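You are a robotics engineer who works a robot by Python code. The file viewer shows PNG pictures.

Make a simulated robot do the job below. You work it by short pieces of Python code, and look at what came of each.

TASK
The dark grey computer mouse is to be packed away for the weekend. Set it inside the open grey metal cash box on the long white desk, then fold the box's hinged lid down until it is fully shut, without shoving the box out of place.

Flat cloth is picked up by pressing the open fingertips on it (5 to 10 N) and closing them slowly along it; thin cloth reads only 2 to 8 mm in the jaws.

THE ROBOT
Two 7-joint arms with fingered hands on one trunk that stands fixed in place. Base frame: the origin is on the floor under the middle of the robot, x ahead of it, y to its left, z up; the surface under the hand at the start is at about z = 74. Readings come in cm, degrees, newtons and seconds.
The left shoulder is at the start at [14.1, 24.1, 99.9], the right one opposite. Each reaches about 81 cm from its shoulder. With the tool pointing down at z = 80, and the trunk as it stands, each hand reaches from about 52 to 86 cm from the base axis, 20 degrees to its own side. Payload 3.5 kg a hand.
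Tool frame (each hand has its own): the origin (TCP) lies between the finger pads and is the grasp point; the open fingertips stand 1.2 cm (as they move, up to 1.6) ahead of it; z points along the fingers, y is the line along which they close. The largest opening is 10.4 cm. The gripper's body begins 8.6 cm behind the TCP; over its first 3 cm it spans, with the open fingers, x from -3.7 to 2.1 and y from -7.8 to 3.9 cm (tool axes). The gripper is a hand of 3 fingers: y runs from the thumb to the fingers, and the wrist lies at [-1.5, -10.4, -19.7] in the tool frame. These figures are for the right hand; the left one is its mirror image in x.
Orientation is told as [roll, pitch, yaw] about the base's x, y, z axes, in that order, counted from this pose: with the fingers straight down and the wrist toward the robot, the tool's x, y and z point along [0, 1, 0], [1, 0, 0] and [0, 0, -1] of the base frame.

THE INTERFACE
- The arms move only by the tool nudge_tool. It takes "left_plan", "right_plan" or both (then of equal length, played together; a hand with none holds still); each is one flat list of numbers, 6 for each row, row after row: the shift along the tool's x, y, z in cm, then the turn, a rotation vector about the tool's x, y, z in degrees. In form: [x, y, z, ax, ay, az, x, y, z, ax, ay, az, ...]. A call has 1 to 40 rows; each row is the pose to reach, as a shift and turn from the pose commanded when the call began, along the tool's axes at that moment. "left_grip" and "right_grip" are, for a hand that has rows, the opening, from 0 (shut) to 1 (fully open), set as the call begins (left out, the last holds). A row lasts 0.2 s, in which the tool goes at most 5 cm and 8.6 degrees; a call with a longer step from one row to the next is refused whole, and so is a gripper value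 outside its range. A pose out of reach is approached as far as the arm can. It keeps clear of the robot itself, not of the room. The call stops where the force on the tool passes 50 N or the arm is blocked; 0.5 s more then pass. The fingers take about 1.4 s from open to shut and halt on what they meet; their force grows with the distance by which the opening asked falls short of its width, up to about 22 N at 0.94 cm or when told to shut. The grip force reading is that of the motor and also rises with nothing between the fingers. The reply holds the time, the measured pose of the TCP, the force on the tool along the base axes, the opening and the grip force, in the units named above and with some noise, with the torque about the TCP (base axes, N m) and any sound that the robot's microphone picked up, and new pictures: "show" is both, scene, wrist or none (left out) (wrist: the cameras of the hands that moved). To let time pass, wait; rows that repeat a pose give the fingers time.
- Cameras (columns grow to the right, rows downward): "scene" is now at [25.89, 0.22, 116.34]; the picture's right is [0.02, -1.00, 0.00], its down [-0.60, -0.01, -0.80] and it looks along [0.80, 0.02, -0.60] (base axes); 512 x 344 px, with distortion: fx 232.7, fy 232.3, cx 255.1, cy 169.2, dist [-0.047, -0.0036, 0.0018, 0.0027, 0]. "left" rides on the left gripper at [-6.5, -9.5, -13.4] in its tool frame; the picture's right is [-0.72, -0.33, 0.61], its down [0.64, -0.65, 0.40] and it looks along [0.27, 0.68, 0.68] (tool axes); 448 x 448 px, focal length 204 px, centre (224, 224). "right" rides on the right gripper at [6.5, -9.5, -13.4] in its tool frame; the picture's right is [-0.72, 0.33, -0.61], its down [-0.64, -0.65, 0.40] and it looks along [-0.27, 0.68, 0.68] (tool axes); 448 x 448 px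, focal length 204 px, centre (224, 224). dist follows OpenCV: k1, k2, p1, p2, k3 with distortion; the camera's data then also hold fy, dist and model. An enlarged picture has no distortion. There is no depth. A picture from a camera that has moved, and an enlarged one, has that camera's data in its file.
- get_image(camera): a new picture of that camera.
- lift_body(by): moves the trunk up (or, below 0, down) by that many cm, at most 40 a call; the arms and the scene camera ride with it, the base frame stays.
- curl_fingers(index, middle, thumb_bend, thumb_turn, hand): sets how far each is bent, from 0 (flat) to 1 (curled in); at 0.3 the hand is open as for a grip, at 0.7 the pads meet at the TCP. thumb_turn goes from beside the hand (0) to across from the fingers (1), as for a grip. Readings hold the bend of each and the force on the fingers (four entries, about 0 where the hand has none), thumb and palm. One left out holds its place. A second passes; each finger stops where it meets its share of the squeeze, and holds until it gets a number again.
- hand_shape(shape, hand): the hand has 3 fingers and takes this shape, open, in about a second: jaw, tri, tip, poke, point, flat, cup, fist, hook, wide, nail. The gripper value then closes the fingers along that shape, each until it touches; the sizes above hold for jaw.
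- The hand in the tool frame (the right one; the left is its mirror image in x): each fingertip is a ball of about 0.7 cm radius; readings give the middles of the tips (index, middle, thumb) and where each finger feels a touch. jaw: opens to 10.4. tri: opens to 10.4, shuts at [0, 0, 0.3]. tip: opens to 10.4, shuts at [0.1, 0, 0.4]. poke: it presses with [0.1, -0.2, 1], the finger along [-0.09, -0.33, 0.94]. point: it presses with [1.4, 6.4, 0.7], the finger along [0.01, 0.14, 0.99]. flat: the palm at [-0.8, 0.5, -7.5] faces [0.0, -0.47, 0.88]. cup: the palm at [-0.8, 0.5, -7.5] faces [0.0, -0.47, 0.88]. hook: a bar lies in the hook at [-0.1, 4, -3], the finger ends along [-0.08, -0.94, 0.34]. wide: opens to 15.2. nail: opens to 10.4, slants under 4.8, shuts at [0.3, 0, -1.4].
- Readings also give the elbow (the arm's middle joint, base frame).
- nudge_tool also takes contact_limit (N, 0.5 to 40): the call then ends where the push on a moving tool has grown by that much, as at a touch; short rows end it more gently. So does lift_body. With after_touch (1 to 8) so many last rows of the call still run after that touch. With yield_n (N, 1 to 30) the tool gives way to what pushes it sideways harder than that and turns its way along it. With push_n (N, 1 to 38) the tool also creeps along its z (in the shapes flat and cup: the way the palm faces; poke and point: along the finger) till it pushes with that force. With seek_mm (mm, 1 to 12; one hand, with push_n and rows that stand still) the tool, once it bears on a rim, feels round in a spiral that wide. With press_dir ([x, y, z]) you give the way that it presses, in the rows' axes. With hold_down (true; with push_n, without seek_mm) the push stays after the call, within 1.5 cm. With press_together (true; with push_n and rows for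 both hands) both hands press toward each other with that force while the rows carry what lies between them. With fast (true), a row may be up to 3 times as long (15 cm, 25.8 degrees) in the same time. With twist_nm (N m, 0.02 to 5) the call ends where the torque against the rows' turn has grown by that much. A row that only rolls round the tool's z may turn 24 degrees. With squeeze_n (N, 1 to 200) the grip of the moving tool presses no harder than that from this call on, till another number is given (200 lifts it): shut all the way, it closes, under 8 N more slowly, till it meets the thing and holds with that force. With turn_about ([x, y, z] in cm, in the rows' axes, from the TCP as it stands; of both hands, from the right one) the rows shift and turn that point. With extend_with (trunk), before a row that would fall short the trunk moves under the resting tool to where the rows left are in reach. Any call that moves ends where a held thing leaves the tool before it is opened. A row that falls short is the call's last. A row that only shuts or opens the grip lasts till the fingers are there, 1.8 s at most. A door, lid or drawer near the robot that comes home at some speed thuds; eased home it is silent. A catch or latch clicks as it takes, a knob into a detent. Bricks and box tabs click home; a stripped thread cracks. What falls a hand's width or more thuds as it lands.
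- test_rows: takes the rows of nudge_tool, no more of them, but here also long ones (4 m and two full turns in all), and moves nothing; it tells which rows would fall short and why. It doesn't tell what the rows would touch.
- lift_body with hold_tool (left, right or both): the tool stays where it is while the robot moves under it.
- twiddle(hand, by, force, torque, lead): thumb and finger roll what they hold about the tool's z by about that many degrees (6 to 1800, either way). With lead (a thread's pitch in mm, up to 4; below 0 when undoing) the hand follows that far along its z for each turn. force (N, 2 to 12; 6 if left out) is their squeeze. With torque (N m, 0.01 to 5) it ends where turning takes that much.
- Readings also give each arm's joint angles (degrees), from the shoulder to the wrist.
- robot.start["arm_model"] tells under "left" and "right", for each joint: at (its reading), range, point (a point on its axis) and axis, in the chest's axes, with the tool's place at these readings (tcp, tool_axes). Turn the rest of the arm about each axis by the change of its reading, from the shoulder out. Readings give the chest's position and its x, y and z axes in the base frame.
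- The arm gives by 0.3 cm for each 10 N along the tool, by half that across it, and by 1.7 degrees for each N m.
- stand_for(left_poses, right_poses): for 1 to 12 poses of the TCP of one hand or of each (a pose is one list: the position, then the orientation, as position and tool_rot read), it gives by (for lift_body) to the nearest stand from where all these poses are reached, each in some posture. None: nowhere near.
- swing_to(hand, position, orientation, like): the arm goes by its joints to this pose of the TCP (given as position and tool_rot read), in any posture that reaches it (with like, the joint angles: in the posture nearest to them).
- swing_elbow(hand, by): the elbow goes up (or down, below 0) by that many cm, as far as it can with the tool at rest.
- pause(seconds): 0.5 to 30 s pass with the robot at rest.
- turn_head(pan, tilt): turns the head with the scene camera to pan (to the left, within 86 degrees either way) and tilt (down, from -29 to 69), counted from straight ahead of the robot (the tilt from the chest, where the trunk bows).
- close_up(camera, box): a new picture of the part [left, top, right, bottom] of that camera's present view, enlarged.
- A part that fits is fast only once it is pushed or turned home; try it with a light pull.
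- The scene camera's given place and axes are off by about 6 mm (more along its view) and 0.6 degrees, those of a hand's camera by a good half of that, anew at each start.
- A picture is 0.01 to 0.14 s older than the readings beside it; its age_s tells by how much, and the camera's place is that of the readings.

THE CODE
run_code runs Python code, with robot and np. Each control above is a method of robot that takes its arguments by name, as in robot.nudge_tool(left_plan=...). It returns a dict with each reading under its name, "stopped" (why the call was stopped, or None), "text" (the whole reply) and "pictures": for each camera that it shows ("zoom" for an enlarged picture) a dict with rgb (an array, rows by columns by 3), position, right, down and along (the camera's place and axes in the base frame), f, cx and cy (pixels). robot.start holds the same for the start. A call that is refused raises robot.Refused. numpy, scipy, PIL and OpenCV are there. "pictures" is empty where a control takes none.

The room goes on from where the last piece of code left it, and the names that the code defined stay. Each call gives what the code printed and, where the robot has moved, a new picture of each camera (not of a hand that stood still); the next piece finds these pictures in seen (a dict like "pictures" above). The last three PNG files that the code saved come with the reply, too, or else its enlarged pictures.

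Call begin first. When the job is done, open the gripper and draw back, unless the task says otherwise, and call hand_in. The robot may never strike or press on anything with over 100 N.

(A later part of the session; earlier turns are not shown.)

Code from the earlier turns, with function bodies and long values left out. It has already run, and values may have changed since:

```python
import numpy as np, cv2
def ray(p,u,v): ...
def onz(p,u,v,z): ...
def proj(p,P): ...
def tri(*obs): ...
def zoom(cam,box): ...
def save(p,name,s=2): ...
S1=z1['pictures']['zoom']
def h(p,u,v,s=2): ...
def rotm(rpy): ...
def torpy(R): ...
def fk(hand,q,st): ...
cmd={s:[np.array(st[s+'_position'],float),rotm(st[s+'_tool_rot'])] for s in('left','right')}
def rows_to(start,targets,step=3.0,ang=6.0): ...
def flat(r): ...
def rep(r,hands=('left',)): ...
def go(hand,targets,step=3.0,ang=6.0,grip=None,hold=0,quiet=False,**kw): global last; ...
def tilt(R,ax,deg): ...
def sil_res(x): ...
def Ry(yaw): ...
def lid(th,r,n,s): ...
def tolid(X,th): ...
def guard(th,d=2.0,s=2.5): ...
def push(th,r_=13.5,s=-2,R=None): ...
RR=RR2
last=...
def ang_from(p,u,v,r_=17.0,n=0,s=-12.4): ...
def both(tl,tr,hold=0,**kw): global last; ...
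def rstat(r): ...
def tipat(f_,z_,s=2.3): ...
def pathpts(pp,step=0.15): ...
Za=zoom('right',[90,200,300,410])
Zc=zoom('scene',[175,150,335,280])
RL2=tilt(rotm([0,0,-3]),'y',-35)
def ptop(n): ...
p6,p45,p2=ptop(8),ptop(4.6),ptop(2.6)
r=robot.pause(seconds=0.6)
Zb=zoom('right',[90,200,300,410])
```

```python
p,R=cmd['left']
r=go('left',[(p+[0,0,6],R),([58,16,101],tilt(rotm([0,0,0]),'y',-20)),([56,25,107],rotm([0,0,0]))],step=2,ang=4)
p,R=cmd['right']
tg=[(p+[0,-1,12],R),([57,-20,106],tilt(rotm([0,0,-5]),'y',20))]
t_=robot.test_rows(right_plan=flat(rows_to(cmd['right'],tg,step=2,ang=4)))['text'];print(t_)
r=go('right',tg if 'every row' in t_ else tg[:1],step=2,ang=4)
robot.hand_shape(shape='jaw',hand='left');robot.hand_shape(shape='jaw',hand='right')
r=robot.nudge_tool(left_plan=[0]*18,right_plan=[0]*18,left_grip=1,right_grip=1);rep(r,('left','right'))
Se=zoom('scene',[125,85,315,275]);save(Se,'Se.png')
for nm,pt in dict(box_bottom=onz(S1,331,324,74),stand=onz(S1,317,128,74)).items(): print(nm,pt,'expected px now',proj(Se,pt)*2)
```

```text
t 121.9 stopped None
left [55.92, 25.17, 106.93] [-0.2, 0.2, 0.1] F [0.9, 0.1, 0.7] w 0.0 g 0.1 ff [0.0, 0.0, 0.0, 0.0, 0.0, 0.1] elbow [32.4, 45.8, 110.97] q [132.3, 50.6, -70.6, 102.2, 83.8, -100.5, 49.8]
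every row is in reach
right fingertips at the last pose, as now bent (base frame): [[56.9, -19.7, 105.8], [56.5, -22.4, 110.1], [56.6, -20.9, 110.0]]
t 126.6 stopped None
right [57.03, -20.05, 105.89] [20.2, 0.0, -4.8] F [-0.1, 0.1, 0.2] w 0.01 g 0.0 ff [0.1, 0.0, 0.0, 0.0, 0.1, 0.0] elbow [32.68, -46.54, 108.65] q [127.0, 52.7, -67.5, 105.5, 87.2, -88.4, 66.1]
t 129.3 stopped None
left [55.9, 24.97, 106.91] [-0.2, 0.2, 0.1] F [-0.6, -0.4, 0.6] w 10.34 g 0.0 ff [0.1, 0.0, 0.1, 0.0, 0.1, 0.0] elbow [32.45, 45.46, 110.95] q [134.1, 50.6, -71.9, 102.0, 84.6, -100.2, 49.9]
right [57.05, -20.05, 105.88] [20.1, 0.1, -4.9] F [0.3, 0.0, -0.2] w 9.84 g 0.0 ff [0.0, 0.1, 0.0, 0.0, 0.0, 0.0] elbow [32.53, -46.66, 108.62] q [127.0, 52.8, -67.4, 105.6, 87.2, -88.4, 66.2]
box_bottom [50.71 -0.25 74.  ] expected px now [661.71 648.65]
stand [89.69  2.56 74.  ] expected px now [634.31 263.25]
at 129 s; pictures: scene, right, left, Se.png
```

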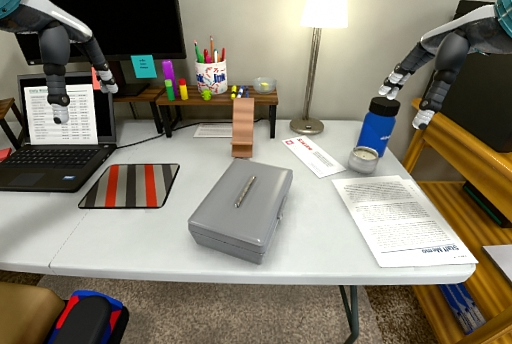

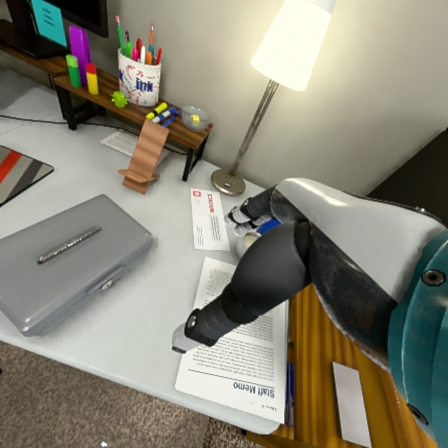

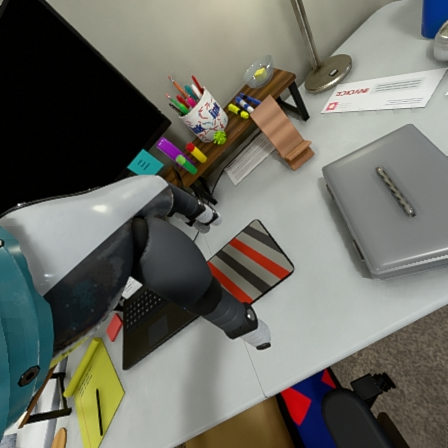

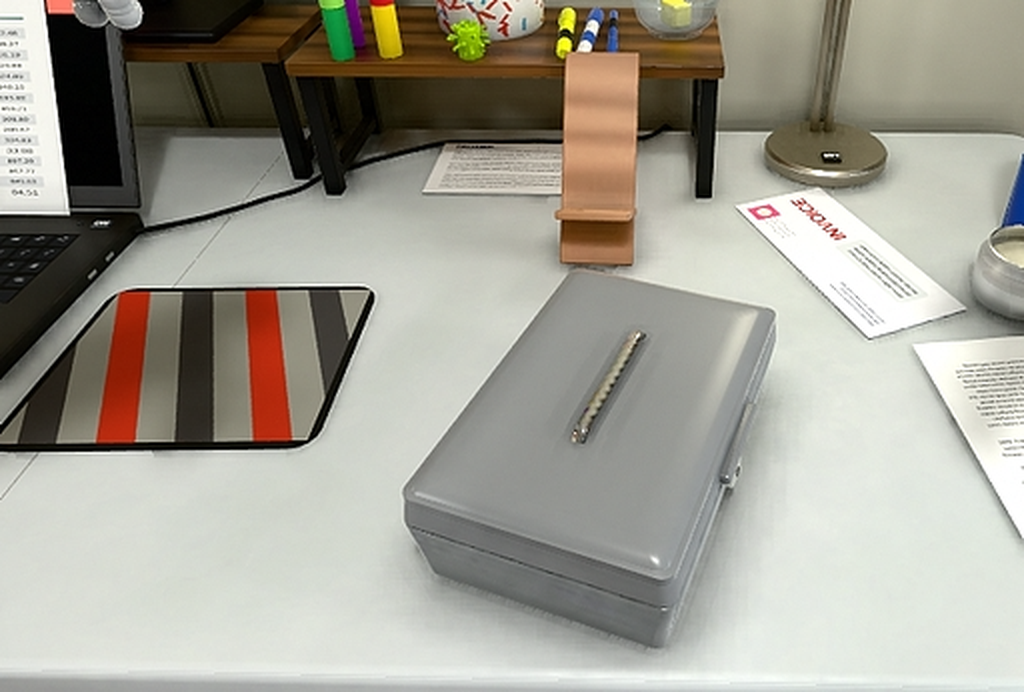

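Request:
hand_in()

```text
Handed in.
```

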